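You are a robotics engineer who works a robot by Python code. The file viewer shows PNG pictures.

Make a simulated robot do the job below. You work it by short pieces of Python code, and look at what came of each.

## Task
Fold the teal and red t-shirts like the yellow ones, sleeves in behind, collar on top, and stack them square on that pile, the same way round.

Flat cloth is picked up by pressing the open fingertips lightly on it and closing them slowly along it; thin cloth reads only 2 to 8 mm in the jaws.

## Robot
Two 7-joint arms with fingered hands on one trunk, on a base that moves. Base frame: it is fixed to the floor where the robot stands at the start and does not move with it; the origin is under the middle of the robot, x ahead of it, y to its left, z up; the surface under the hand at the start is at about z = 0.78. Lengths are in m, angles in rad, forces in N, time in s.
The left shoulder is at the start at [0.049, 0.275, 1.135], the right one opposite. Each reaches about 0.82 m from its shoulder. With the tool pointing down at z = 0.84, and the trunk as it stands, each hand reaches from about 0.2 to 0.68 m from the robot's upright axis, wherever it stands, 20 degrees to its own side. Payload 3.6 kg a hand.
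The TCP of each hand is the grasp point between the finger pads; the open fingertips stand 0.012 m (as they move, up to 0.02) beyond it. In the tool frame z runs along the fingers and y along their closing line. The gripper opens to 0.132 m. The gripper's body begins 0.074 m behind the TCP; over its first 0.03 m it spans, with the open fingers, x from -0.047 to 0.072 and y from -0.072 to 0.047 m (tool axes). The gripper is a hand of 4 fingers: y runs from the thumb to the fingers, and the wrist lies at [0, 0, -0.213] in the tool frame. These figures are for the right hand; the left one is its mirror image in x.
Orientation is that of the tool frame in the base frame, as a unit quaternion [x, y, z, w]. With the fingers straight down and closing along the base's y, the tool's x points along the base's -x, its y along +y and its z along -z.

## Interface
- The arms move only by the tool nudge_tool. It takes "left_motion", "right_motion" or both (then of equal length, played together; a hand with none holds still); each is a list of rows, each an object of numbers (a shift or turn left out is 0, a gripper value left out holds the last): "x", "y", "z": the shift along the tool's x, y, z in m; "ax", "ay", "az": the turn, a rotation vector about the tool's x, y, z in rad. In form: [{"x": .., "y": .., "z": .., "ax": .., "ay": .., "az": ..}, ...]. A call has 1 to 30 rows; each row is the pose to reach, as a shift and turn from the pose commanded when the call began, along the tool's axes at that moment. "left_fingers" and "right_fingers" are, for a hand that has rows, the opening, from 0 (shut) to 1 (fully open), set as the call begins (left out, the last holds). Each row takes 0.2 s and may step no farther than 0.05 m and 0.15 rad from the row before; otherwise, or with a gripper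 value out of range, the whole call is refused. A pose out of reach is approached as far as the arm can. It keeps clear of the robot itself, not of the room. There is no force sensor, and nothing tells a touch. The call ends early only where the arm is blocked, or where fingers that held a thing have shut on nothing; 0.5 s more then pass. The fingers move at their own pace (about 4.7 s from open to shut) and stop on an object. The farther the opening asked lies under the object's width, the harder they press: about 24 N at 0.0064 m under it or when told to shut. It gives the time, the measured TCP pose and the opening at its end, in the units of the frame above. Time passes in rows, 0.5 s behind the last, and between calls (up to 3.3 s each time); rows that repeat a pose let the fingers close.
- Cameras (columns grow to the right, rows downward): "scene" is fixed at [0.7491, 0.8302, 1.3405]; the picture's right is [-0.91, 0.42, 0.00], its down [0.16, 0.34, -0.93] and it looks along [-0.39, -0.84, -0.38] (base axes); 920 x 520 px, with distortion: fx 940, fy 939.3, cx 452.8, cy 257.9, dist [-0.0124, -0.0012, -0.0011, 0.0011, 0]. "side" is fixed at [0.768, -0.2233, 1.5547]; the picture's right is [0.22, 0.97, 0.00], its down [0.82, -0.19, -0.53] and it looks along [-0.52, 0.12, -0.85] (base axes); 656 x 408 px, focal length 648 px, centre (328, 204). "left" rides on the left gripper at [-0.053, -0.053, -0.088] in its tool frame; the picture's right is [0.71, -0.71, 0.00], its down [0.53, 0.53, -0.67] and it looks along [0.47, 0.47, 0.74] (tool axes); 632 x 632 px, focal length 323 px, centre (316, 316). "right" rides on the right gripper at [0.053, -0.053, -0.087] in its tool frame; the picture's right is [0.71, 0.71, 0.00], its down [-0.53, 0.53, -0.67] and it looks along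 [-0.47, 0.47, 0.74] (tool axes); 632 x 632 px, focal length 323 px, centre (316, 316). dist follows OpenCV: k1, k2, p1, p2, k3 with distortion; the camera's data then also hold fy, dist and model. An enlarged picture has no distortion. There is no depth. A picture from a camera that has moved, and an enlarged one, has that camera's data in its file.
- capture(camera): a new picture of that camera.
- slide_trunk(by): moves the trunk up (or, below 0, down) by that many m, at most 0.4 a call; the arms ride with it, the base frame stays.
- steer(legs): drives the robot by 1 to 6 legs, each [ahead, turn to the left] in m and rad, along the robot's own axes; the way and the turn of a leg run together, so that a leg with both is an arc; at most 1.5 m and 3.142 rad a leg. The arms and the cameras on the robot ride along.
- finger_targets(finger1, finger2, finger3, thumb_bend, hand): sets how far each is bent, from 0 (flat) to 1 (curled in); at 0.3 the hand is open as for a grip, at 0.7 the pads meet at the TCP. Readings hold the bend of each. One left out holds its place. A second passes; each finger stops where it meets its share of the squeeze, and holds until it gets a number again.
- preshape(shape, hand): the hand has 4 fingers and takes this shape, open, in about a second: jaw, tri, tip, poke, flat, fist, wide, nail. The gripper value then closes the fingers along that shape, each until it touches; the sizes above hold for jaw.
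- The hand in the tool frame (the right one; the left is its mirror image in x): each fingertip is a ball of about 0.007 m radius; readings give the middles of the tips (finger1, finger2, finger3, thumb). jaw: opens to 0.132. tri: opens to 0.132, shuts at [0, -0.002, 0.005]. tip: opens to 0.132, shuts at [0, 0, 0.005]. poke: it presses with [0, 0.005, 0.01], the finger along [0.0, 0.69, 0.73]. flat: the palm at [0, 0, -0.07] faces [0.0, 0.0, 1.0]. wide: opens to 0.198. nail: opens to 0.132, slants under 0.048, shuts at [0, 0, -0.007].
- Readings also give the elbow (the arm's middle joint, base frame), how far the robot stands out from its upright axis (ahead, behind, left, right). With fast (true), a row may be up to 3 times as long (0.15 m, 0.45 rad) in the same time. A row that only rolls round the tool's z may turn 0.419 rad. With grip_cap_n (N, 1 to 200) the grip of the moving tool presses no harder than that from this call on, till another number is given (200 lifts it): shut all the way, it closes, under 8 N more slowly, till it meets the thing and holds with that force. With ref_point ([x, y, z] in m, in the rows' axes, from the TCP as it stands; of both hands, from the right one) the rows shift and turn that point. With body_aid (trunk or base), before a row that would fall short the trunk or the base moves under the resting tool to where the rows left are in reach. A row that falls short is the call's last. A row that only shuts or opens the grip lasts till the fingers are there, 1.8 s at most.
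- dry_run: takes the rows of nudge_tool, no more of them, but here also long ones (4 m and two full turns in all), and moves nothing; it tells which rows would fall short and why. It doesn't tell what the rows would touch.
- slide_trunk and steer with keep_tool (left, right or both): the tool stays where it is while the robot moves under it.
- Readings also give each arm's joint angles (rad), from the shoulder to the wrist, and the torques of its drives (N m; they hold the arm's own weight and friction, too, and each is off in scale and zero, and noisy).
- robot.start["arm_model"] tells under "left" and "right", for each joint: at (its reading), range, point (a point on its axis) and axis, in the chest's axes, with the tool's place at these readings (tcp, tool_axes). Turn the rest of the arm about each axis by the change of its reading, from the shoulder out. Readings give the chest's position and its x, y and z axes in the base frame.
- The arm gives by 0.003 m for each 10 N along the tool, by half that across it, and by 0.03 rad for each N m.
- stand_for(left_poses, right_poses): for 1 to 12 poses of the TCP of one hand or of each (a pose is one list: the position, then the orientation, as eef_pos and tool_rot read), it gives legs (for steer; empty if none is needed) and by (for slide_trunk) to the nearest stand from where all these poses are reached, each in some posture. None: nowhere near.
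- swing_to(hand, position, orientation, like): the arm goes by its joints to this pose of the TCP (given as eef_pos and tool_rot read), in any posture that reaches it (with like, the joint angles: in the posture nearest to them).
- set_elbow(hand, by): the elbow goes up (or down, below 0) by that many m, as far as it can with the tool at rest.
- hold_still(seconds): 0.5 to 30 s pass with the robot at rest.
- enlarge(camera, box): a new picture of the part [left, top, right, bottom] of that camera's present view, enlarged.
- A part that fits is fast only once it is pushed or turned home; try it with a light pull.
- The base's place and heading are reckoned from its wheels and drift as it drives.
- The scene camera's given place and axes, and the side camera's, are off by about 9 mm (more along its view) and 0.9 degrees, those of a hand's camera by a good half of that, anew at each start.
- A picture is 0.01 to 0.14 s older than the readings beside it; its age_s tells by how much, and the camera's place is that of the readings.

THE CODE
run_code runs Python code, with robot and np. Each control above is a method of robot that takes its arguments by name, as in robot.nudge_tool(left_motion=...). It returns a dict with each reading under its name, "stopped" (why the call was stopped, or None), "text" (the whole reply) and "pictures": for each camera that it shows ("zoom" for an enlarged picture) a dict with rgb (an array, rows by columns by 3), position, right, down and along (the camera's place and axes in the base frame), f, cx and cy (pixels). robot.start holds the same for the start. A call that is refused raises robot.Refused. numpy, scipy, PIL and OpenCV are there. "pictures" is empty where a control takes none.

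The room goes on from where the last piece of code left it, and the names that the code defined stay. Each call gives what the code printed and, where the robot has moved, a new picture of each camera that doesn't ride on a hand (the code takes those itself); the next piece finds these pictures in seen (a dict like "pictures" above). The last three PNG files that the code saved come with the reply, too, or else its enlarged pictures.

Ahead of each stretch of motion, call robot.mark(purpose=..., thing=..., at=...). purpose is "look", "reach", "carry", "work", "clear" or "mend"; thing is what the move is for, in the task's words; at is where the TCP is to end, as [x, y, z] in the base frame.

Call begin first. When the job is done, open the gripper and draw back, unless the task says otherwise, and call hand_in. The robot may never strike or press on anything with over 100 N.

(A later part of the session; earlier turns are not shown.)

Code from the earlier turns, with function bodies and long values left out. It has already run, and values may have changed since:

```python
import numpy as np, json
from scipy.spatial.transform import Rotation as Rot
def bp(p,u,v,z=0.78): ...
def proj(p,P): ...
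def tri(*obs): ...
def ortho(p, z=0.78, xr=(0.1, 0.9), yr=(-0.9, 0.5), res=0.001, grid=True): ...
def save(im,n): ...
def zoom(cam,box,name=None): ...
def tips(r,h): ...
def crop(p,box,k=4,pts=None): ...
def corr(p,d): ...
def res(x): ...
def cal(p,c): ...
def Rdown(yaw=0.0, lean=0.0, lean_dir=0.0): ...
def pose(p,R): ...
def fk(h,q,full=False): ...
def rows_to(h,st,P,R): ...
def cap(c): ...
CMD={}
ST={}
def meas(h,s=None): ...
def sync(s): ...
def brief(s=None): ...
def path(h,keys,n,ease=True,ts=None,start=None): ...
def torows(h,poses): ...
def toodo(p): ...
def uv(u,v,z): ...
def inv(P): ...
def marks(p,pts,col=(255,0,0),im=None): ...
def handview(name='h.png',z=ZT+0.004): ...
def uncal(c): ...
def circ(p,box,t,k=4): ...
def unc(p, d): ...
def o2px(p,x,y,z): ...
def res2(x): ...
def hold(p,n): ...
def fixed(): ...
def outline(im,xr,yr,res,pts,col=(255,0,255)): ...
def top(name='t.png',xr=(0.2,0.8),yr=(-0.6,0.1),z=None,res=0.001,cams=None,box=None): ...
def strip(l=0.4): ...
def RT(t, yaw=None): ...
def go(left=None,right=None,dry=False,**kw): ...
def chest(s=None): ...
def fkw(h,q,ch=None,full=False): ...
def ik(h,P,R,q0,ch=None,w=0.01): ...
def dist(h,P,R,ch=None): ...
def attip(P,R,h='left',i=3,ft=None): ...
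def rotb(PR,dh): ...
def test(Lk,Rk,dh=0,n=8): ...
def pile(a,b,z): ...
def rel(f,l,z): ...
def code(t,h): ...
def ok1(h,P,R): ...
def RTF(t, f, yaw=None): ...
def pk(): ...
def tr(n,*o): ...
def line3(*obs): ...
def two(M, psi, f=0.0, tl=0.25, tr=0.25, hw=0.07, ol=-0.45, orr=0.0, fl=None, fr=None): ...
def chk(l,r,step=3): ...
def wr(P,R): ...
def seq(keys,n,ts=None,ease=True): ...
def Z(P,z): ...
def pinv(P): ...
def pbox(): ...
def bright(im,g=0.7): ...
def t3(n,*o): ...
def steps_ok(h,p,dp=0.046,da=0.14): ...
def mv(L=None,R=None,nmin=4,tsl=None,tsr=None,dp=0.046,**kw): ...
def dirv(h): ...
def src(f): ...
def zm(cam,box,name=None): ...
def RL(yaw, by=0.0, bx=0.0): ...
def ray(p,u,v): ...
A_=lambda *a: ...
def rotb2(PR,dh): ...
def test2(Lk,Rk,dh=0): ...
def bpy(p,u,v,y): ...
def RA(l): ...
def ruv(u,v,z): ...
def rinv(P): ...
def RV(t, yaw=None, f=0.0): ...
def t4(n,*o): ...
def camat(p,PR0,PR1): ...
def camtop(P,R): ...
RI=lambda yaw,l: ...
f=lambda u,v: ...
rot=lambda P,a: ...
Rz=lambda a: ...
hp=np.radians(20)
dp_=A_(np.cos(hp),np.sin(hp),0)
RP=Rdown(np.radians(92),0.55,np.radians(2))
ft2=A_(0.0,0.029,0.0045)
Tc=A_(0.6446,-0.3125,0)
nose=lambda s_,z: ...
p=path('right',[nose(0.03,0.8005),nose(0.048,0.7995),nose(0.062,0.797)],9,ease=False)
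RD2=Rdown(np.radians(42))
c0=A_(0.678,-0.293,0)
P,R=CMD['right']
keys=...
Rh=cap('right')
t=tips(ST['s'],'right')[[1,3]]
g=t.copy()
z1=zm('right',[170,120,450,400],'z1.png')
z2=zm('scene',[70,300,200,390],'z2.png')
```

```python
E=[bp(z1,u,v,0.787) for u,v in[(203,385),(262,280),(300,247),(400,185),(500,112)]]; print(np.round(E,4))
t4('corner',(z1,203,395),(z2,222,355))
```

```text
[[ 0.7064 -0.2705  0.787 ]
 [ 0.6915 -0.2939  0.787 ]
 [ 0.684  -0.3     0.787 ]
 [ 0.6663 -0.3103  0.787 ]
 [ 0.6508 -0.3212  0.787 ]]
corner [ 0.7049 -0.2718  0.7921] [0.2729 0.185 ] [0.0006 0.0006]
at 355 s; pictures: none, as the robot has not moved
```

```python
c0=A_(0.6836,-0.290,0); dI=A_(np.cos(np.radians(132)),np.sin(np.radians(132)),0)
print(dist('right',Z(c0,0.7935),RD2))
s=mv(R=[(Z(c0,0.812),RD2),(Z(c0,0.7935),RD2)],nmin=5)
s=go(right=path('right',[(Z(c0+0.006*dI,0.7935),RD2)],9),rf=0.0)
z1=zm('right',[190,170,450,430],'z1.png'); save(bright(z1['rgb']),'z1.png')
z2=zm('scene',[70,300,200,390],'z2.png')
S,D=fixed()
for p in[(385,250),(345,255),(300,266),(250,275),(205,284),(148,292),(124,329)]: print(p,np.round(bp(D,*p,0.796),3))
print(np.round(bp(D,447,376,0.795),3),np.round(bp(D,350,405,0.797),3))
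```

```text
0.578
t 356.2 stopped None base [0.0873, -0.2168, 0.056] chest [0.0984, -0.2167, 1.1046]
left [ 0.5478 -0.0342  0.8173] err [-0.4  0.   0.2] [0. 0. 0.] w 0.0005 bend [0.28, 0.69, 0.27, 0.7] 
   q [1.815, 0.73, -2.182, 2.159, -2.635, 1.014, 2.229] tq [12.88, 2.23, 4.05, -0.38, -0.36, 0.38, 0.02] elbow [0.4091, 0.1639, 1.1989] 
   tips [[0.5552, 0.0408, 0.814], [0.5428, -0.0345, 0.8079], [0.5459, -0.1101, 0.814], [0.5524, -0.0346, 0.8153]]
right [ 0.6829 -0.2887  0.7967] err [-0.7  1.3  3.2] [0.001 0.003 0.002] w 0.0367 bend [0.06, 0.61, 0.05, 0.59] 
   q [1.552, 0.342, -1.676, 0.787, -1.307, 1.25, 1.602] tq [9.72, 3.9, 2.38, -1.81, -0.27, -0.32, -0.08] elbow [0.4651, -0.4601, 1.0951] 
   tips [[0.6124, -0.352, 0.8051], [0.6668, -0.2712, 0.7931], [0.7541, -0.2251, 0.8065], [0.6995, -0.3077, 0.792]]
t 359.9 stopped None base [0.0873, -0.2168, 0.056] chest [0.0985, -0.2168, 1.1045]
left [ 0.5479 -0.0343  0.8172] err [-0.3 -0.1  0.1] [0. 0. 0.] w 0.0005 bend [0.28, 0.69, 0.27, 0.7] 
   q [1.815, 0.73, -2.182, 2.159, -2.635, 1.014, 2.229] tq [13.3, 2.88, 3.96, -0.03, -0.33, 0.36, 0.07] elbow [0.4091, 0.1639, 1.1989] 
   tips [[0.5553, 0.0407, 0.8139], [0.5429, -0.0346, 0.8078], [0.546, -0.1102, 0.8139], [0.5525, -0.0347, 0.8152]]
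right [ 0.6809 -0.286   0.7974] err [ 1.3 -0.5  3.9] [-0.002 -0.001 -0.001] w 0.0 bend [0.28, 0.68, 0.21, 0.7] 
   q [1.557, 0.344, -1.679, 0.806, -1.312, 1.246, 1.621] tq [9.53, 2.51, 2.63, -0.12, 0.29, -0.06, -0.02] elbow [0.4649, -0.46, 1.0967] 
   tips [[0.6253, -0.3357, 0.7938], [0.6741, -0.2786, 0.793], [0.7412, -0.2319, 0.7952], [0.6819, -0.2871, 0.7912]]
(385, 250) [ 0.401 -0.046  0.796]
(345, 255) [ 0.397 -0.099  0.796]
(300, 266) [ 0.4   -0.16   0.796]
(250, 275) [ 0.399 -0.225  0.796]
(205, 284) [ 0.4   -0.282  0.796]
(148, 292) [ 0.396 -0.354  0.796]
(124, 329) [ 0.439 -0.386  0.796]
[ 0.578 -0.018  0.795] [ 0.586 -0.138  0.797]
at 360 s; pictures: scene, side, z1.png, z2.png
```

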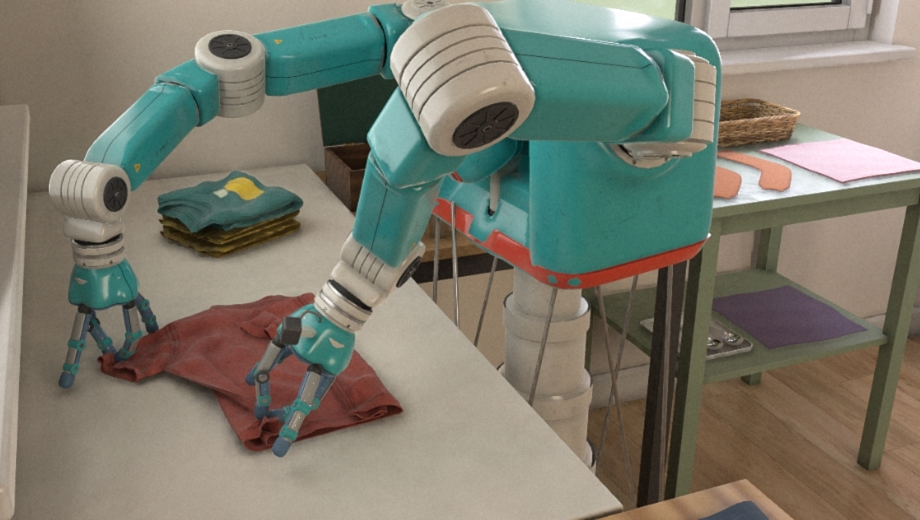

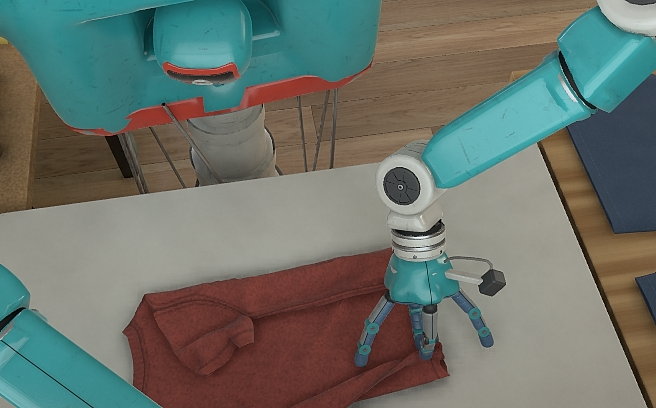

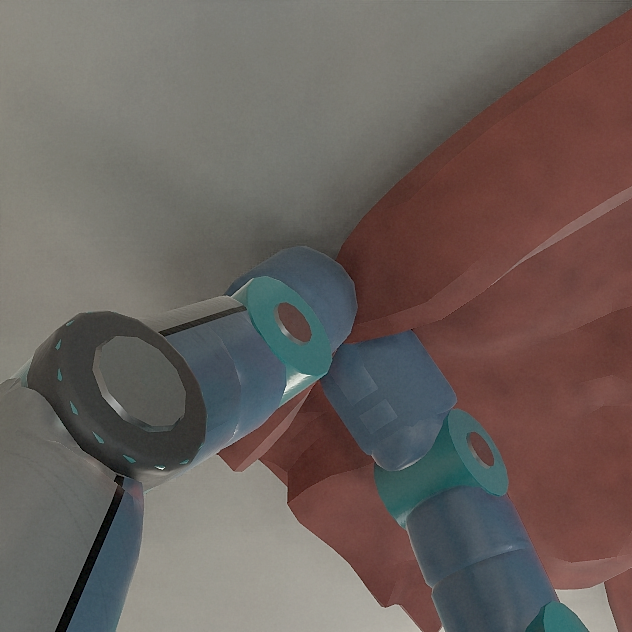

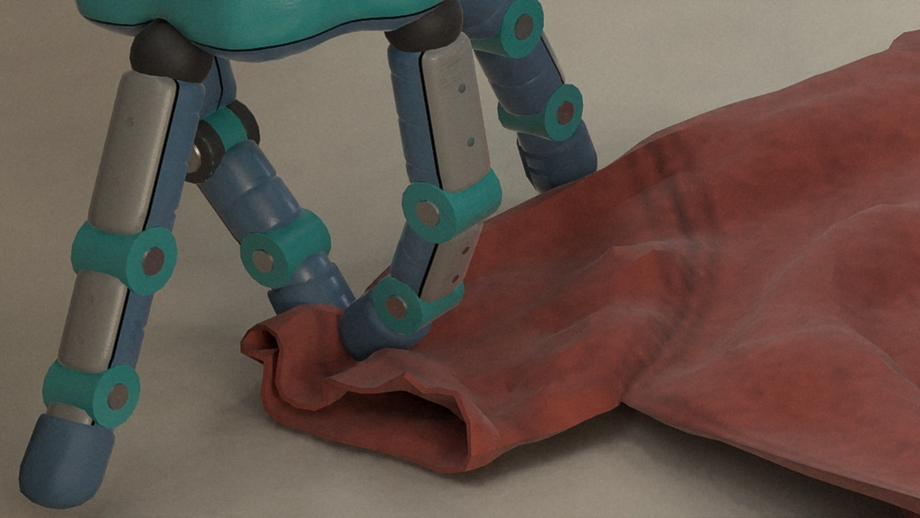

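```python
AX=np.radians(-90.3); O_=A_(0.4825,-0.02); U_=A_(np.cos(AX),np.sin(AX)); V_=A_(-np.sin(AX),np.cos(AX)); VHr=AX+np.pi/2
print(rinv(CMD['left'][0]),rinv(CMD['right'][0]))
RY=lambda t,y,f: RV(t,np.radians(y),f)
RK=[(ruv(0.266,0.19,0.838),RY(-0.06,48,0.08)),(ruv(0.272,0.135,0.885),RY(-0.25,78,0.2)),(ruv(0.278,0.07,0.888),RY(-0.42,108,0.28)),(ruv(0.283,0.022,0.862),RY(-0.42,132,0.36)),(ruv(0.285,0.0,0.842),RY(-0.28,150,0.42))]
PL,RLc=CMD['left']; uL=rinv(PL)[0]
LK=[(PL+A_(0,0,0.002),RLc),(PL+A_(0,0,0.005),RLc),(ruv(uL,0.06,0.823),RLc),(ruv(uL,0.053,0.821),RLc),(ruv(uL,0.047,0.818),RLc)]
ts=[0.18,0.42,0.65,0.85,1]
print([tuple(map(float,camtop(*a))) for a in RK]); test2(LK,RK)
robot.mark(purpose='work',thing='red t-shirt (fold the far side and sleeve in)',at=[float(v) for v in RK[-1][0]])
s=mv(L=LK,R=RK,nmin=20,tsl=ts,tsr=ts)
S,D=fixed()
top('t.png',(0.3,0.75),(-0.5,0.05),z=0.797,cams=(S,D))
Lh,Rh=handview('h.png',0.79)
zS=zm('scene',[160,260,440,460],'zS.png')
```

```text
[0.0139 0.0658] [0.2645 0.1985]
[(0.685, 0.95), (0.649, 0.996), (0.591, 1.012), (0.551, 0.995), (0.541, 0.976)]
dh 0 ['every row is in reach'] [0.337, 0.336, 0.33, 0.325, 0.321] [0.542, 0.439, 0.343, 0.299, 0.302]
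t 364.9 stopped None base [0.0873, -0.2168, 0.056] chest [0.0989, -0.2168, 1.1044]
left [ 0.5294 -0.0344  0.8179] err [-0.  -0.3 -0.1] [ 0.001 -0.001  0.   ] w 0.0005 bend [0.28, 0.69, 0.27, 0.7] 
   q [1.805, 0.737, -2.175, 2.224, -2.656, 1.077, 2.255] tq [13.7, 3.2, 3.92, 0.02, -0.31, 0.28, -0.01] elbow [0.409, 0.167, 1.196] 
   tips [[0.5368, 0.0406, 0.8147], [0.5244, -0.0347, 0.8085], [0.5275, -0.1103, 0.8145], [0.534, -0.0348, 0.8159]]
right [ 0.481  -0.3051  0.8423] err [-0.  -0.1  0.3] [-0.002 -0.004 -0.002] w 0.0 bend [0.28, 0.69, 0.2, 0.7] 
   q [1.765, 0.946, -1.986, 2.295, -2.313, 0.668, 1.157] tq [9.2, 2.08, 4.21, 0.92, -0.11, -0.05, -0.02] elbow [0.429, -0.6209, 1.2018] 
   tips [[0.5439, -0.3453, 0.8406], [0.4772, -0.3101, 0.8335], [0.4145, -0.26, 0.8391], [0.4835, -0.3016, 0.8376]]
at 365 s; pictures: scene, side, t.png, h.png, zS.png
```

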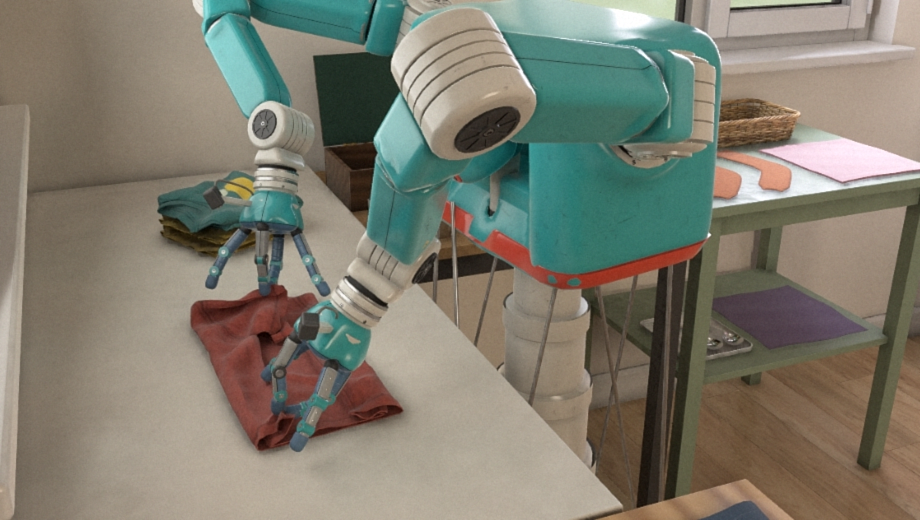

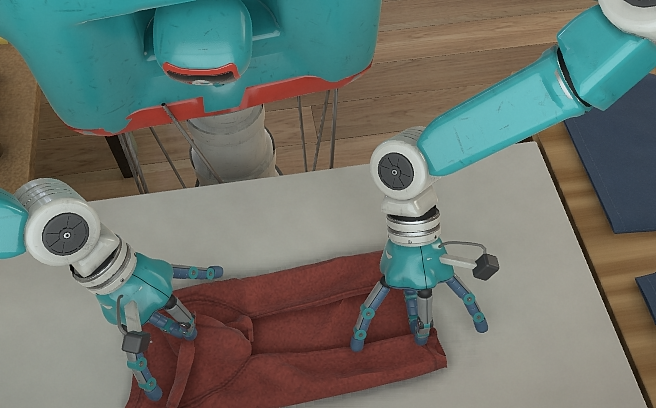

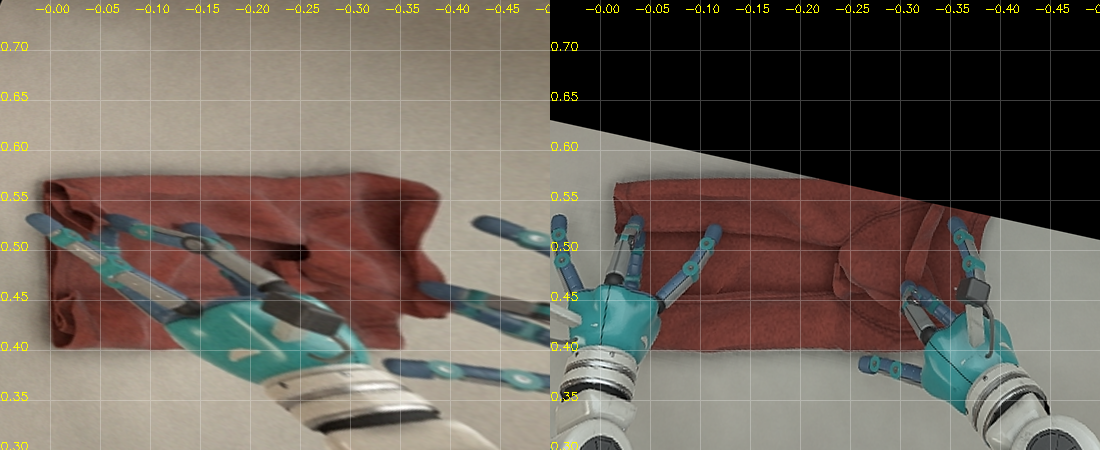

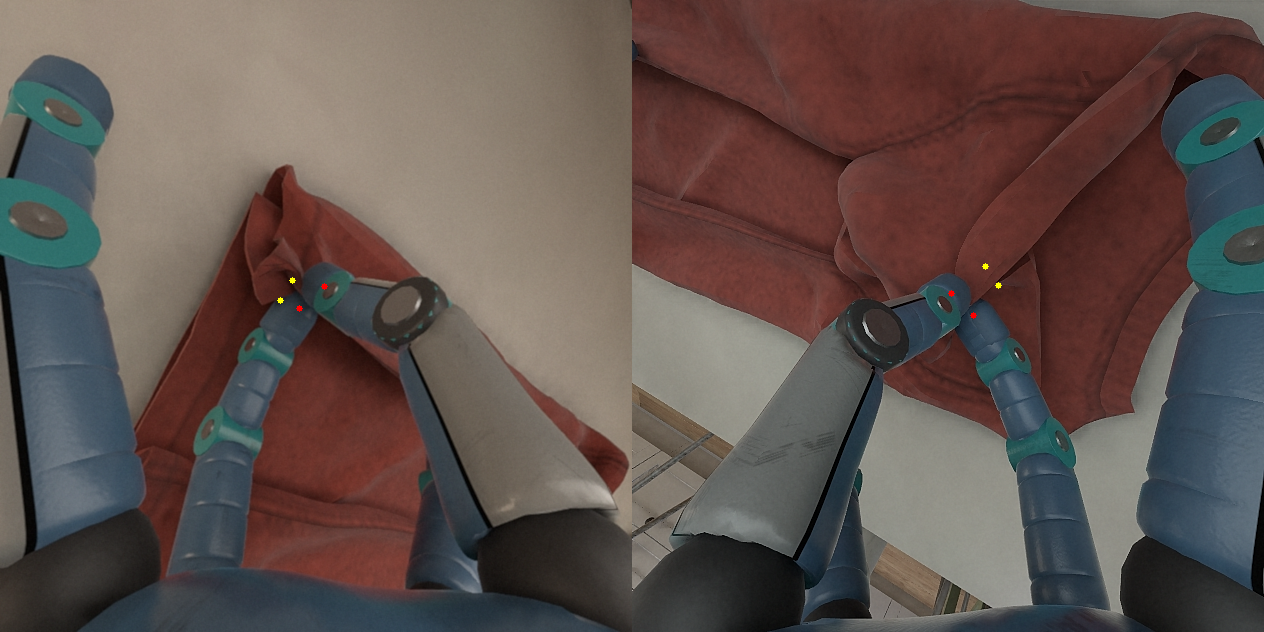

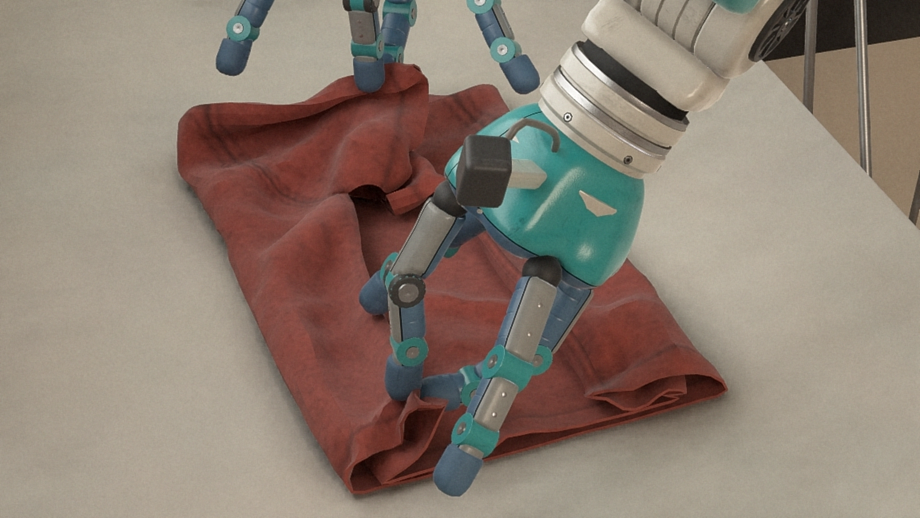

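```python
RE=RY(-0.25,156,0.55)
s=mv(L=[(ruv(uL,0.039,0.816),RLc)],R=[(ruv(0.296,-0.014,0.828),RE)],nmin=6)
robot.mark(purpose='clear',thing='red t-shirt (far side folded)',at=[float(v) for v in ruv(0.33,-0.03,0.88)])
# open while keeping the upper finger about in place, then sweep on and rise
l=path('left',[(ruv(uL,0.026,0.812),RLc)],7,ease=False); l+=path('left',[(ruv(uL,0.008,0.815),RLc),(ruv(uL,-0.012,0.835),RLc),(ruv(uL,-0.02,0.875),RV(-0.5))],7,start=l[-1],ease=False)
r=path('right',[(ruv(0.312,-0.019,0.822),RE)],7,ease=False); r+=path('right',[(ruv(0.335,-0.024,0.822),RE),(ruv(0.35,-0.026,0.845),RE),(ruv(0.355,-0.02,0.89),RY(-0.15,150,0.4))],7,start=r[-1],ease=False)
for h,k in(('left',l[6]),('left',l[8]),('right',r[6]),('right',r[8])):
    print(h,[np.round(np.r_[rinv(q),q[2]],3) for q in(k[0]+k[1]@A_(0,0.026,0.005),k[0]+k[1]@A_(0,-0.026,0.005))])
S,D=fixed()
top('t.png',(0.3,0.75),(-0.5,0.05),z=0.797,cams=(S,D))
zS=zm('scene',[160,260,440,460],'zS.png')
```

```text
t 366.6 stopped None base [0.0873, -0.2168, 0.056] chest [0.0989, -0.2167, 1.1044]
left [ 0.5212 -0.0343  0.8156] err [-0.2 -0.2 -0.4] [ 0.001 -0.001  0.   ] w 0.0005 bend [0.28, 0.69, 0.27, 0.7] 
   q [1.792, 0.737, -2.171, 2.248, -2.672, 1.105, 2.267] tq [12.66, 1.97, 3.88, 0.11, -0.31, 0.34, 0.05] elbow [0.4091, 0.1681, 1.1932] 
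   tips [[0.5286, 0.0407, 0.8124], [0.5162, -0.0346, 0.8062], [0.5193, -0.1102, 0.8122], [0.5258, -0.0347, 0.8136]]
right [ 0.4667 -0.3158  0.8279] err [-0.3  0.1 -0.1] [-0.003  0.001  0.004] w 0.0 bend [0.28, 0.69, 0.2, 0.7] 
   q [1.635, 1.051, -1.983, 2.327, -2.494, 0.548, 1.087] tq [8.71, 2.57, 4.34, 0.83, -0.08, -0.26, -0.04] elbow [0.4141, -0.6589, 1.174] 
   tips [[0.5337, -0.3486, 0.8235], [0.4635, -0.3202, 0.8186], [0.3957, -0.2781, 0.8279], [0.4688, -0.3116, 0.8236]]
left [array([0.013, 0.009, 0.791]), array([0.015, 0.049, 0.825])]
left [array([ 0.013, -0.02 ,  0.802]), array([0.015, 0.02 , 0.835])]
right [array([ 0.328, -0.028,  0.803]), array([ 0.29 , -0.008,  0.833])]
right [array([ 0.358, -0.034,  0.808]), array([ 0.32 , -0.014,  0.837])]
at 367 s; pictures: scene, side, t.png, zS.png
```

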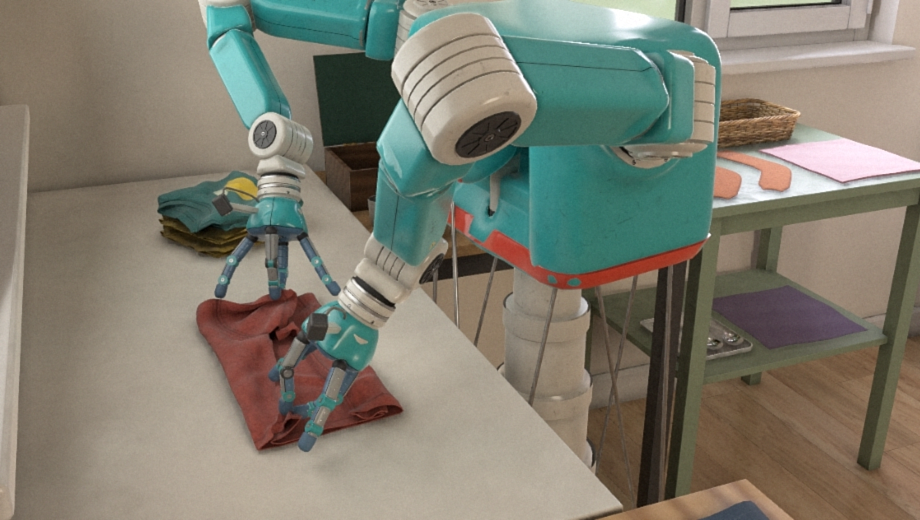

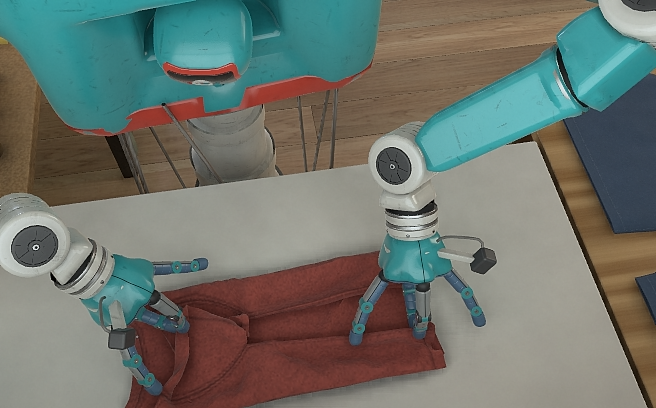

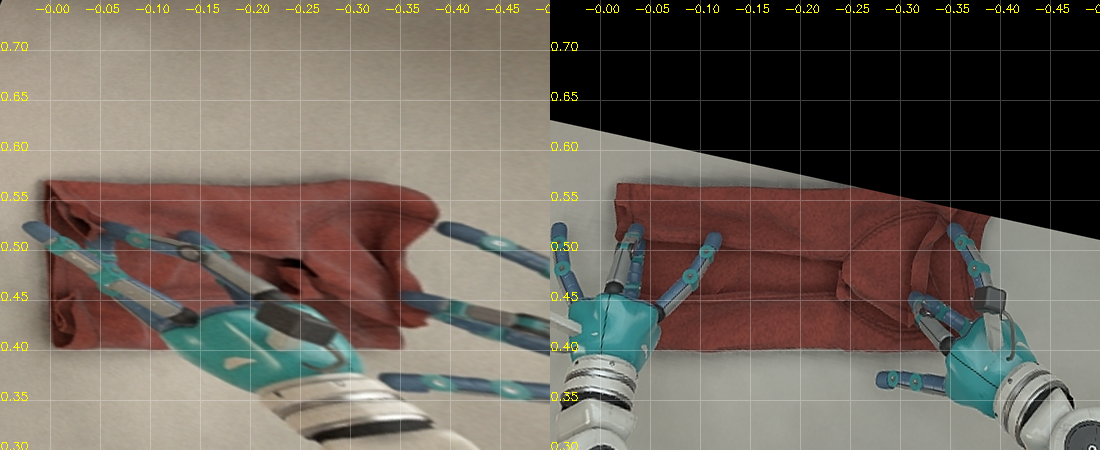

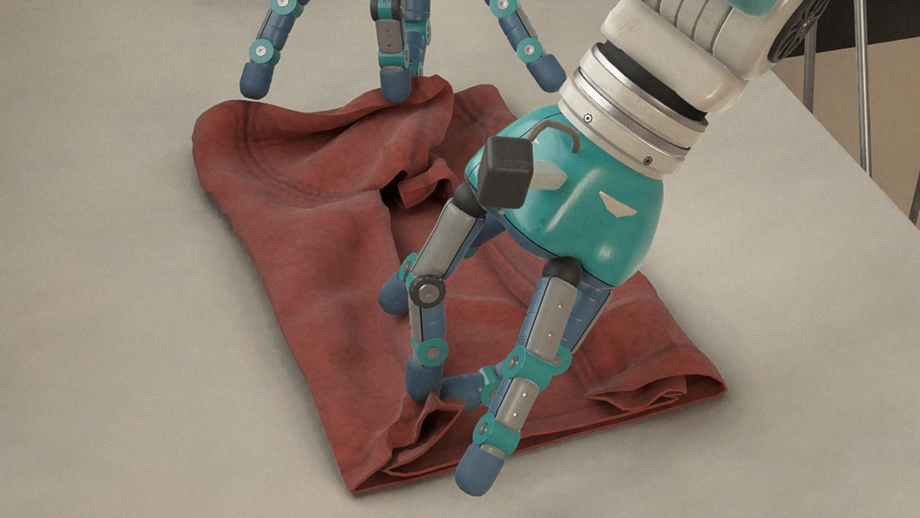

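```python
l=path('left',[(ruv(uL,0.034,0.82),RLc)],6,ease=False); l+=path('left',[(ruv(uL,0.018,0.824),RLc),(ruv(uL,0.0,0.85),RLc),(ruv(uL+0.02,-0.02,0.885),RV(-0.5))],8,start=l[-1],ease=False)
r=path('right',[(ruv(0.305,-0.016,0.828),RE)],6,ease=False); r+=path('right',[(ruv(0.325,-0.02,0.829),RE),(ruv(0.342,-0.018,0.852),RE),(ruv(0.345,0.0,0.89),RY(-0.1,140,0.35))],8,start=r[-1],ease=False)
s=go(l,r,lf=0.27,rf=0.27)
S,D=fixed()
top('t.png',(0.3,0.75),(-0.5,0.05),z=0.797,cams=(S,D))
Lh,Rh=handview('h.png',0.79)
zS=zm('scene',[160,260,440,460],'zS.png')
```

```text
t 370.0 stopped None base [0.0873, -0.2168, 0.056] chest [0.0988, -0.2166, 1.1044]
left [ 0.4619 -0.0534  0.8853] err [-0.4  0.4  0.3] [-0.001 -0.    -0.001] w 0.0348 bend [0.09, 0.59, 0.08, 0.59] 
   q [2.056, 0.787, -2.072, 2.412, -2.183, 1.026, 2.178] tq [11.3, 1.7, 4.01, -0.76, -0.37, 0.28, 0.06] elbow [0.3831, 0.1559, 1.273] 
   tips [[0.4597, 0.0382, 0.89], [0.4426, -0.054, 0.8674], [0.4575, -0.1461, 0.8919], [0.4852, -0.0529, 0.8925]]
right [ 0.4799 -0.3648  0.8903] err [-0.8  0.2  0.3] [ 0.001  0.004 -0.   ] w 0.0367 bend [0.04, 0.59, 0.05, 0.59] 
   q [2.025, 1.131, -2.155, 2.251, -1.489, 0.538, 0.545] tq [7.89, 1.62, 4.25, -0.89, -0.09, -0.3, 0.03] elbow [0.381, -0.6539, 1.267] 
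   tips [[0.5524, -0.429, 0.8849], [0.4638, -0.3813, 0.8776], [0.4056, -0.308, 0.9133], [0.4957, -0.3463, 0.8927]]
at 370 s; pictures: scene, side, t.png, h.png, zS.png
```

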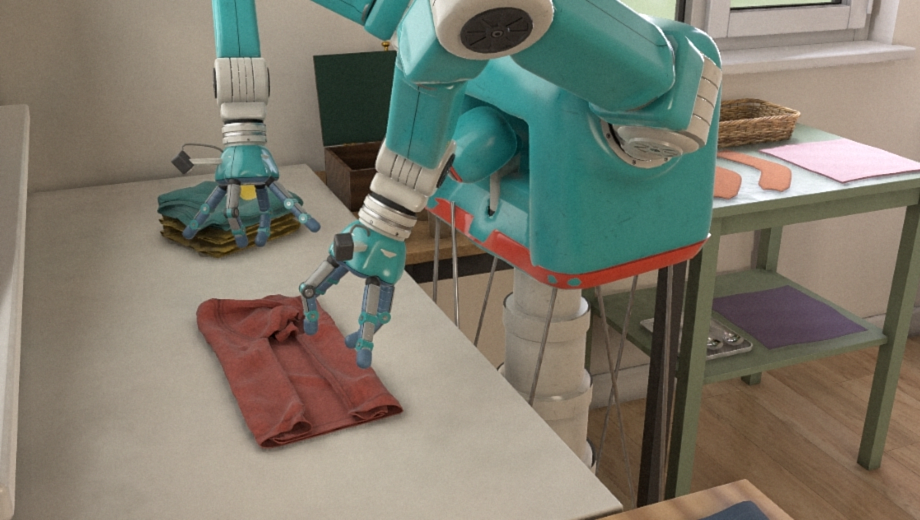

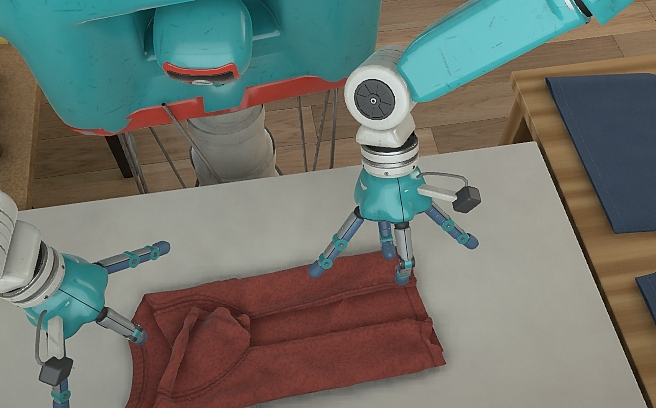

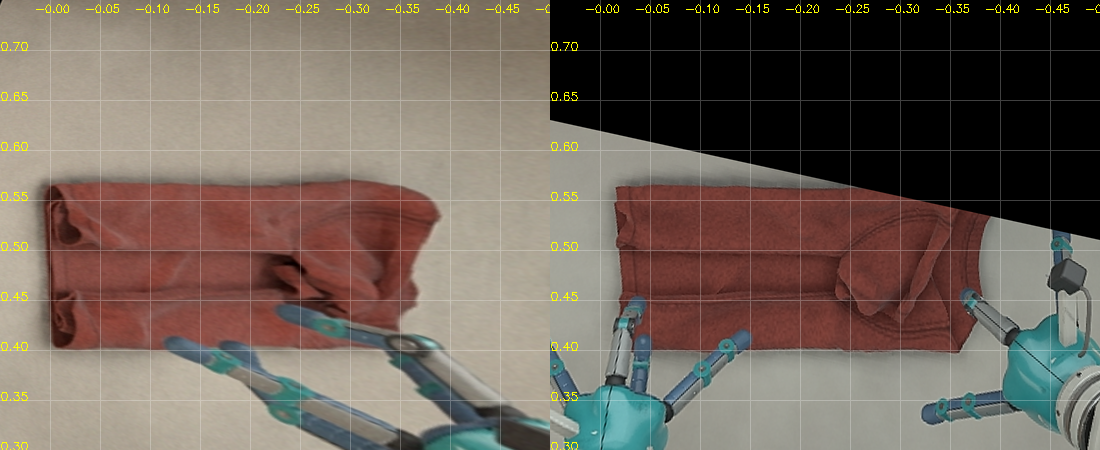

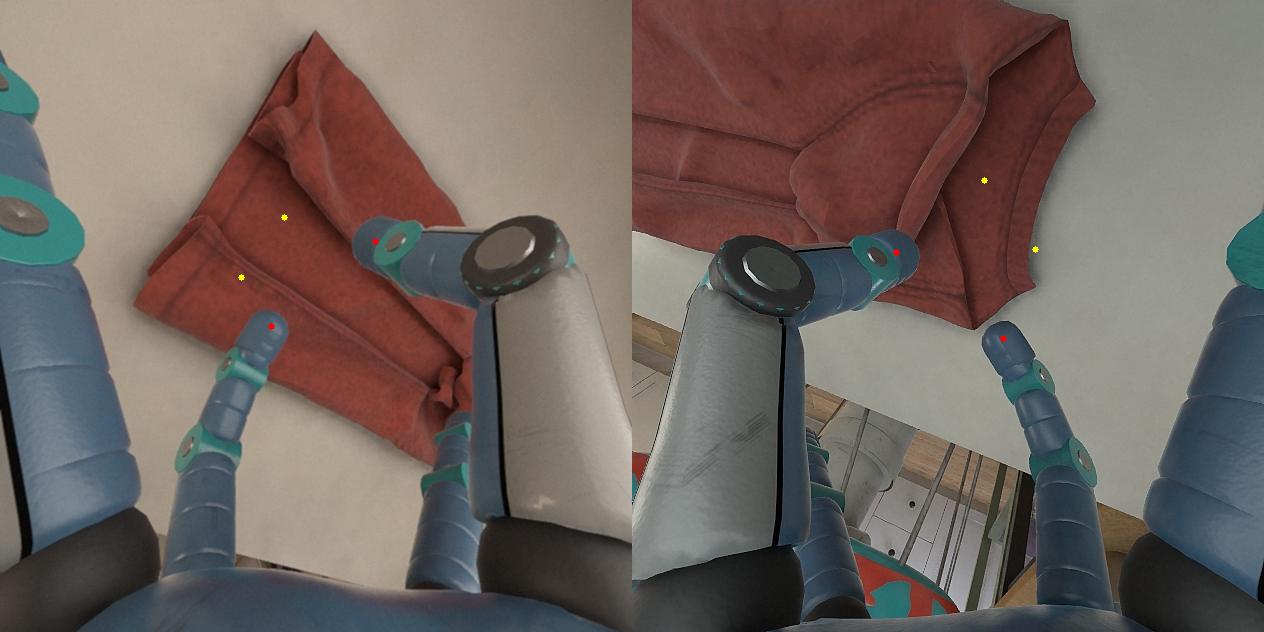

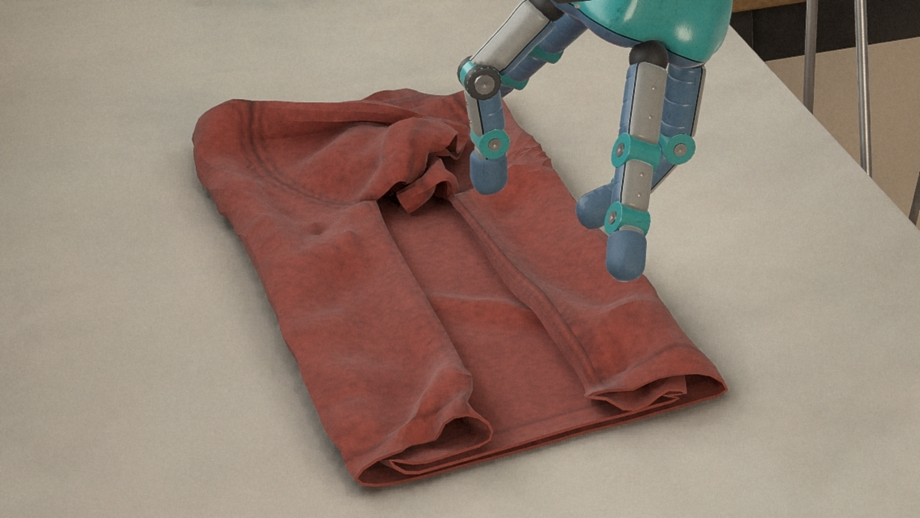

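```python
z1=zm('side',[115,280,275,408],'z1.png')
z2=zm('scene',[190,280,330,360],'z2.png')
z3=zm('right',[120,0,480,340],'z3.png'); save(bright(z3['rgb']),'z3.png')
print('near edge',[np.round(rinv(bp(D,*p,0.795)),3) for p in[(360,254),(300,266),(250,275),(205,284),(146,295)]])
print('neck etc',[np.round(rinv(bp(Rh,u-632,v,0.786)),3) for u,v in[(1095,101),(1035,287),(1030,215),(1067,20),(977,329)]])
print('hem',[np.round(rinv(bp(Lh,u,v,0.786)),3) for u,v in[(316,31),(230,160),(135,304)]])
print('far edge',[np.round(rinv(bp(D,*p,0.797)),3) for p in[(444,364),(380,379),(300,395),(250,404)]])
```

```text
near edge [array([ 0.06 , -0.083]), array([ 0.14 , -0.082]), array([ 0.205, -0.082]), array([ 0.263, -0.082]), array([ 0.337, -0.082])]
neck etc [array([0.37 , 0.055]), array([ 0.367, -0.043]), array([0.354, 0.   ]), array([0.35 , 0.081]), array([ 0.336, -0.088])]
hem [array([-0.01 ,  0.083]), array([-0.006,  0.007]), array([-0.002, -0.086])]
far edge [array([-0.003,  0.081]), array([0.076, 0.083]), array([0.171, 0.082]), array([0.229, 0.08 ])]
at 370 s; pictures: z1.png, z2.png, z3.png
```

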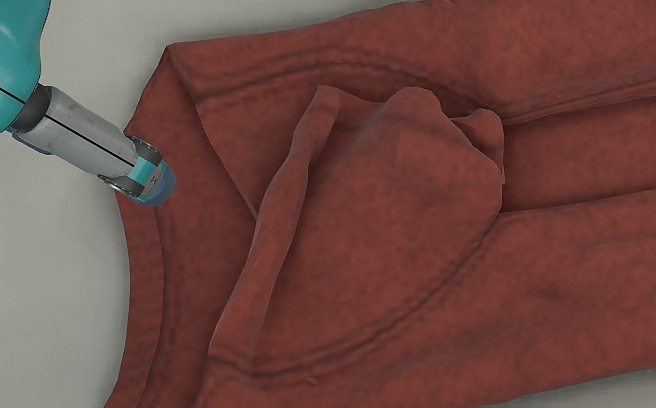

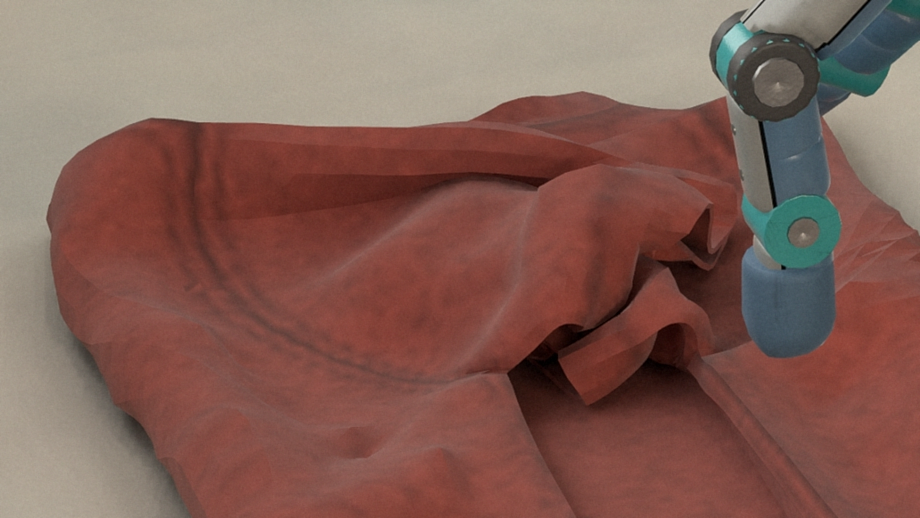

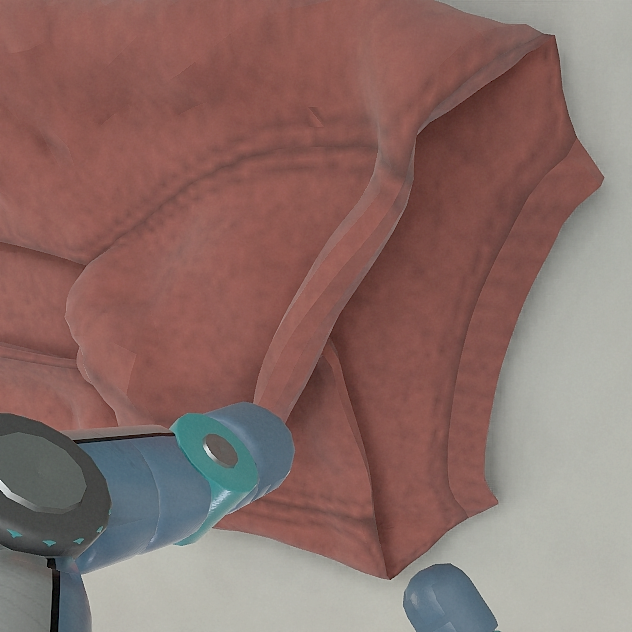

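```python
t4('band at armhole seam',(z1,235,360),(z2,190,124),(z3,390,150))
t4('armhole seam low',(z1,310,380),(z2,190,290),(z3,315,118))
t4('armpit',(z1,500,212),(z2,507,373),(z3,85,265))
t4('cuff top',(z1,410,90),(z2,660,168))
t4('band end',(z1,325,88),(z2,735,185))
t4('fold corner',(z3,553,36),(z2,52,215))
```

```text
band at armhole seam [ 0.5349 -0.3408  0.8155] [0.3205 0.0541] [0.0019 0.0005 0.0022]
armhole seam low [ 0.5411 -0.3154  0.7919] [0.2951 0.0601] [0.0028 0.0019 0.0018]
armpit [ 0.4955 -0.2379  0.7996] [0.2178 0.0141] [0.0027 0.0018 0.0022]
cuff top [ 0.4522 -0.2651  0.8241] [ 0.2453 -0.029 ] [0.0029 0.0029]
band end [ 0.4303 -0.2989  0.7996] [ 0.2792 -0.0507] [0.0001 0.0001]
fold corner [ 0.5607 -0.3705  0.7867] [0.3501 0.08  ] [0.0006 0.0006]
at 370 s; pictures: none, as the robot has not moved
```

```python
RS_=Rdown(np.radians(172),0.36,np.radians(-98)); ftT=A_(*ST['s']['right_fingertips'][3]); print(ftT)
th=lambda u,v,z: attip(ruv(u,v,z),RS_,'right',ft=ftT)
k=[th(0.262,-0.018,0.86),th(0.248,-0.022,0.832),th(0.248,-0.022,0.803)]
k2=[th(0.25,-0.018,0.826),th(0.266,0.018,0.824),th(0.28,0.03,0.809),th(0.305,0.033,0.807),th(0.338,0.036,0.803),th(0.348,0.038,0.83)]
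LK=[(ruv(0.02,-0.05,0.90),RV(-0.35,np.radians(60)))]
test2(LK*3,k); test2([],k2)
robot.mark(purpose='work',thing='sleeves of the red t-shirt (smooth them flat)',at=[float(v) for v in k2[-2][0]])
s=mv(L=LK,R=k,nmin=10,tsr=[0.5,0.75,1])
s=mv(R=k2,nmin=15,tsr=[0.15,0.33,0.48,0.65,0.86,1])
z1=zm('side',[115,280,275,408],'z1.png')
z2=zm('scene',[190,280,330,360],'z2.png')
Rh=cap('right'); save(bright(Rh['rgb']),'r0.png')
```

```text
[ 0.     -0.0238  0.0056]
dh 0 ['every row is in reach'] [0.259, 0.259, 0.259] [0.414, 0.424, 0.431]
dh 0 ['every row is in reach'] [] [0.427, 0.445, 0.45, 0.44, 0.428, 0.419]
t 374.1 stopped None base [0.0873, -0.2168, 0.056] chest [0.0988, -0.2167, 1.1047]
left [ 0.4323 -0.0395  0.9   ] err [-0.1  0.2  0. ] [-0.002 -0.001 -0.001] w 0.0348 bend [0.09, 0.59, 0.08, 0.59] 
   q [2.229, 0.827, -2.178, 2.447, -1.953, 0.826, 1.534] tq [11.32, 1.97, 3.78, -0.8, -0.21, 0.16, 0.09] elbow [0.3561, 0.1551, 1.317] 
   tips [[0.4735, 0.0399, 0.9206], [0.4135, -0.0274, 0.8861], [0.3858, -0.1196, 0.8914], [0.4537, -0.051, 0.9027]]
right [ 0.4558 -0.2882  0.8165] err [-0.6 -0.2 -0.1] [ 0.001  0.    -0.003] w 0.0367 bend [0.04, 0.59, 0.05, 0.59] 
   q [1.974, 0.328, -2.053, 1.745, -1.18, 1.126, 0.145] tq [9.53, 3.84, 3.76, -2.14, 0.04, 0.23, -0.11] elbow [0.447, -0.4231, 1.218] 
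   tips [[0.5518, -0.2986, 0.8256], [0.4522, -0.3138, 0.8213], [0.3614, -0.2719, 0.8256], [0.4587, -0.2681, 0.8029]]
t 377.5 stopped None base [0.0873, -0.2168, 0.056] chest [0.0987, -0.2167, 1.1035]
left [ 0.4324 -0.0396  0.9001] err [0.  0.1 0.1] [-0.003 -0.001  0.001] w 0.0348 bend [0.09, 0.59, 0.08, 0.59] 
   q [2.232, 0.829, -2.176, 2.447, -1.948, 0.826, 1.532] tq [10.71, 1.43, 3.46, -1.19, -0.19, 0.22, 0.08] elbow [0.355, 0.155, 1.316] 
   tips [[0.4733, 0.0399, 0.9206], [0.4136, -0.0275, 0.8862], [0.3861, -0.1198, 0.8915], [0.4538, -0.051, 0.9028]]
right [ 0.5151 -0.3885  0.8438] err [-0.8 -0.2  0.2] [ 0.003 -0.003 -0.   ] w 0.0367 bend [0.04, 0.59, 0.05, 0.59] 
   q [1.986, 0.621, -2.149, 1.803, -1.237, 1.134, -0.087] tq [10.34, 3.71, 3.54, -2.4, 0.05, 0.3, -0.09] elbow [0.4452, -0.5111, 1.2421] 
   tips [[0.6111, -0.3987, 0.8532], [0.5116, -0.4141, 0.8485], [0.4206, -0.3725, 0.8525], [0.518, -0.3684, 0.8302]]
at 377 s; pictures: scene, side, z1.png, z2.png, r0.png
```

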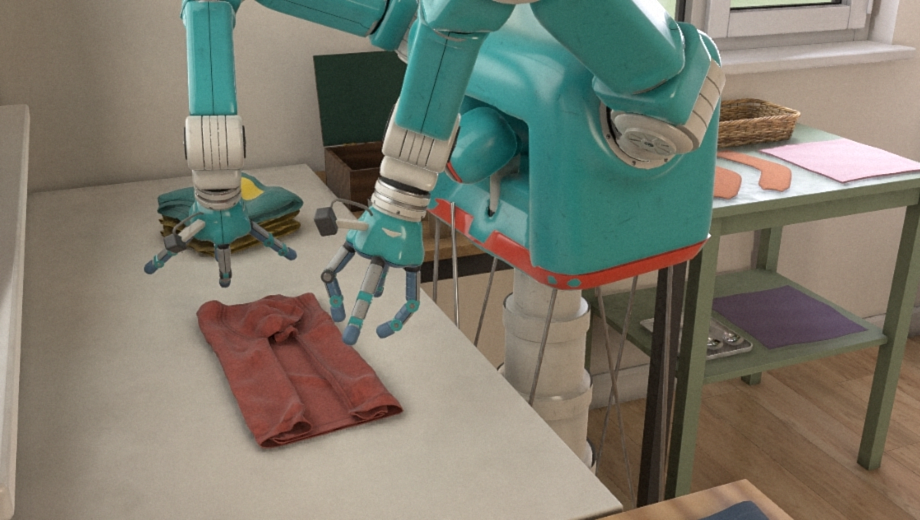

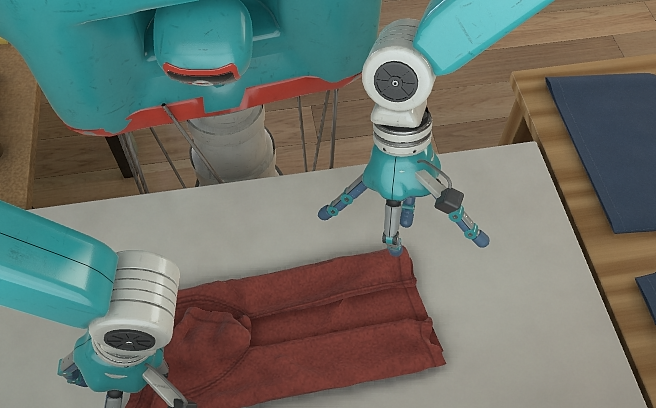

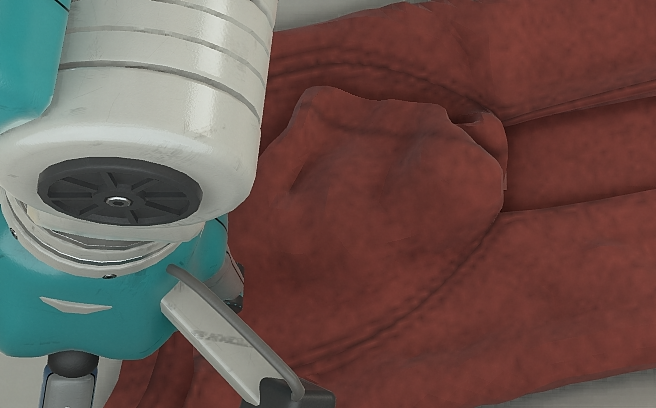

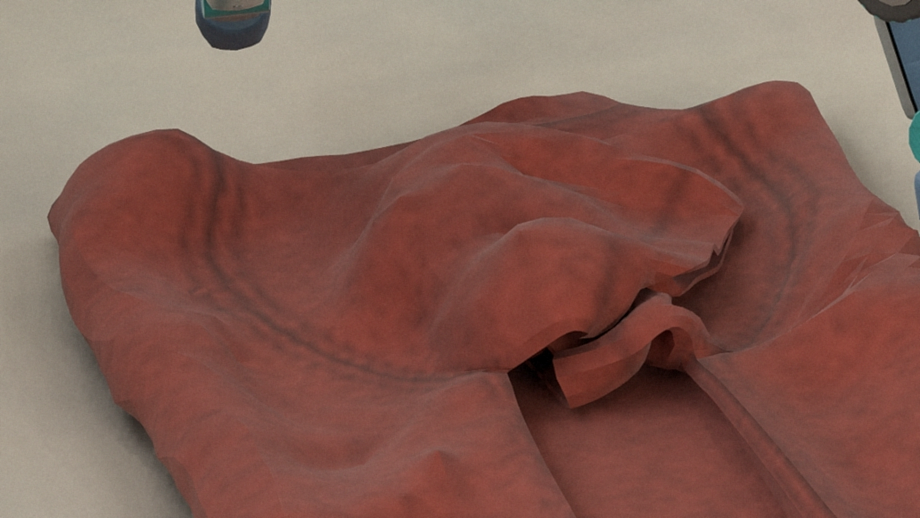

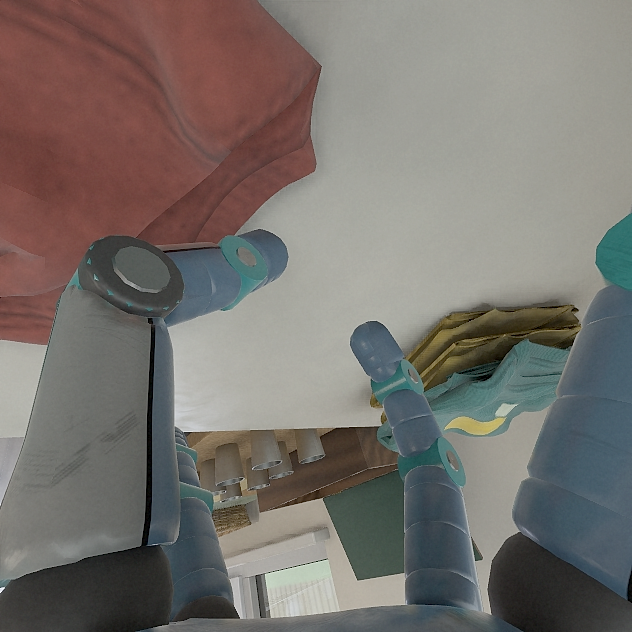

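```python
def stand(Tx,Ty,h1):
    x0,y0,h=ST['s']['robot x, y, heading']; b=A_(x0+0.055*np.cos(h),y0+0.055*np.sin(h),0); Rz_=Rot.from_euler('z',h-h1).as_matrix(); T=A_(Tx,Ty,0)
    return lambda PR:(Rz_@(PR[0]-T)+b,Rz_@PR[1])
def test3(Lk,Rk,f):
    l=[f(a) for a in Lk]; r=[f(a) for a in Rk]; a={}
    if l: a['left_motion']=torows('left',l)
    if r: a['right_motion']=torows('right',r)
    t=robot.dry_run(**a)['text']
    print([x[:330] for x in t.split('\n') if 'fingertips' not in x],[dist('left',*a) for a in l],[dist('right',*a) for a in r])
RB_=lambda yaw,l,hd: Rdown(np.radians(yaw),l,np.radians(hd+180))   # body leans toward heading hd
L0=(ruv(0.322,-0.078,0.795),RB_(-50,0.15,220)); R0=(ruv(0.335,0.076,0.795),RB_(230,0.15,-40))
L0h=(Z(L0[0],0.84),L0[1]); R0h=(Z(R0[0],0.84),R0[1])
L1=[(ruv(0.306,-0.073,0.848),RB_(-46,0.22,200)),(ruv(0.255,-0.073,0.905),RB_(-38,0.3,175)),(ruv(0.18,-0.073,0.925),RB_(-22,0.36,160))]
R1=[(ruv(0.318,0.071,0.848),RB_(215,0.15,-15)),(ruv(0.262,0.071,0.91),RB_(182,0.12,20)),(ruv(0.18,0.071,0.932),RB_(156,0.08,50))]
L2=[(ruv(0.11,-0.073,0.903),RB_(5,0.42,150)),(ruv(0.065,-0.073,0.86),RB_(32,0.45,143)),(ruv(0.048,-0.073,0.826),RB_(48,0.45,140))]
R2=[(ruv(0.103,0.071,0.907),RB_(142,0.08,60)),(ruv(0.054,0.071,0.862),RB_(134,0.08,55)),(ruv(0.035,0.071,0.826),RB_(130,0.08,45))]
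for h1 in(-0.12,-0.18,-0.24):
    print(h1,end=' '); test3([(A_(0.42,-0.2,0.9),RB_(0,0.2,200)),L0h,L0]+L1,[(A_(0.55,-0.37,0.86),RB_(200,0.1,0)),R0h,R0]+R1,stand(0.123,-0.215,h1))
for h1 in(0.22,0.28):
    print(h1,end=' '); test3([(A_(0.42,-0.15,0.93),RB_(10,0.36,170))]+L1[-1:]+L2,[(A_(0.55,-0.3,0.93),RB_(165,0.1,50))]+R1[-1:]+R2,stand(0.123,-0.215,h1))
```

```text
-0.12 ['every row is in reach'] [0.357, 0.484, 0.493, 0.459, 0.381, 0.298] [0.502, 0.512, 0.521, 0.52, 0.534, 0.564]
-0.18 ["right hand would fall short: row 6 (row 6: the arm would meet the robot's body; short by 0.011 m and 0.052 rad; no clear posture reaches the last pose from here; it does with the base 0.1 m ahead and 0.0 to the left; it does with the tool turned by [0.262, -0.052, 0.0] rad about the base axes; with body_aid the robot looks for a"] [0.345, 0.475, 0.484, 0.449, 0.371, 0.286] [0.517, 0.528, 0.536, 0.535, 0.548, 0.577]
-0.24 ["right hand would fall short: row 6 (row 6: the arm would meet the robot's body; short by 0.041 m and 0.227 rad; no clear posture reaches the last pose from here; it does with the base 0.1 m ahead and 0.0 to the left; it does with the tool turned by [0.262, -0.035, 0.0] rad about the base axes; with body_aid the robot looks for a"] [0.332, 0.465, 0.475, 0.44, 0.361, 0.274] [0.532, 0.543, 0.551, 0.549, 0.562, 0.589]
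0.22 ["right hand would fall short: row 5 (row 5: the arm would meet the robot's body; short by 0.01 m and 0.017 rad; the last pose is in reach with the trunk moved by -0.05 m; with body_aid the robot looks for a place from which the rows are in reach)"] [0.344, 0.359, 0.31, 0.298, 0.307] [0.433, 0.486, 0.536, 0.574, 0.593]
0.28 ['every row is in reach'] [0.355, 0.369, 0.322, 0.312, 0.321] [0.417, 0.471, 0.522, 0.56, 0.579]
at 377 s; pictures: scene, side
```

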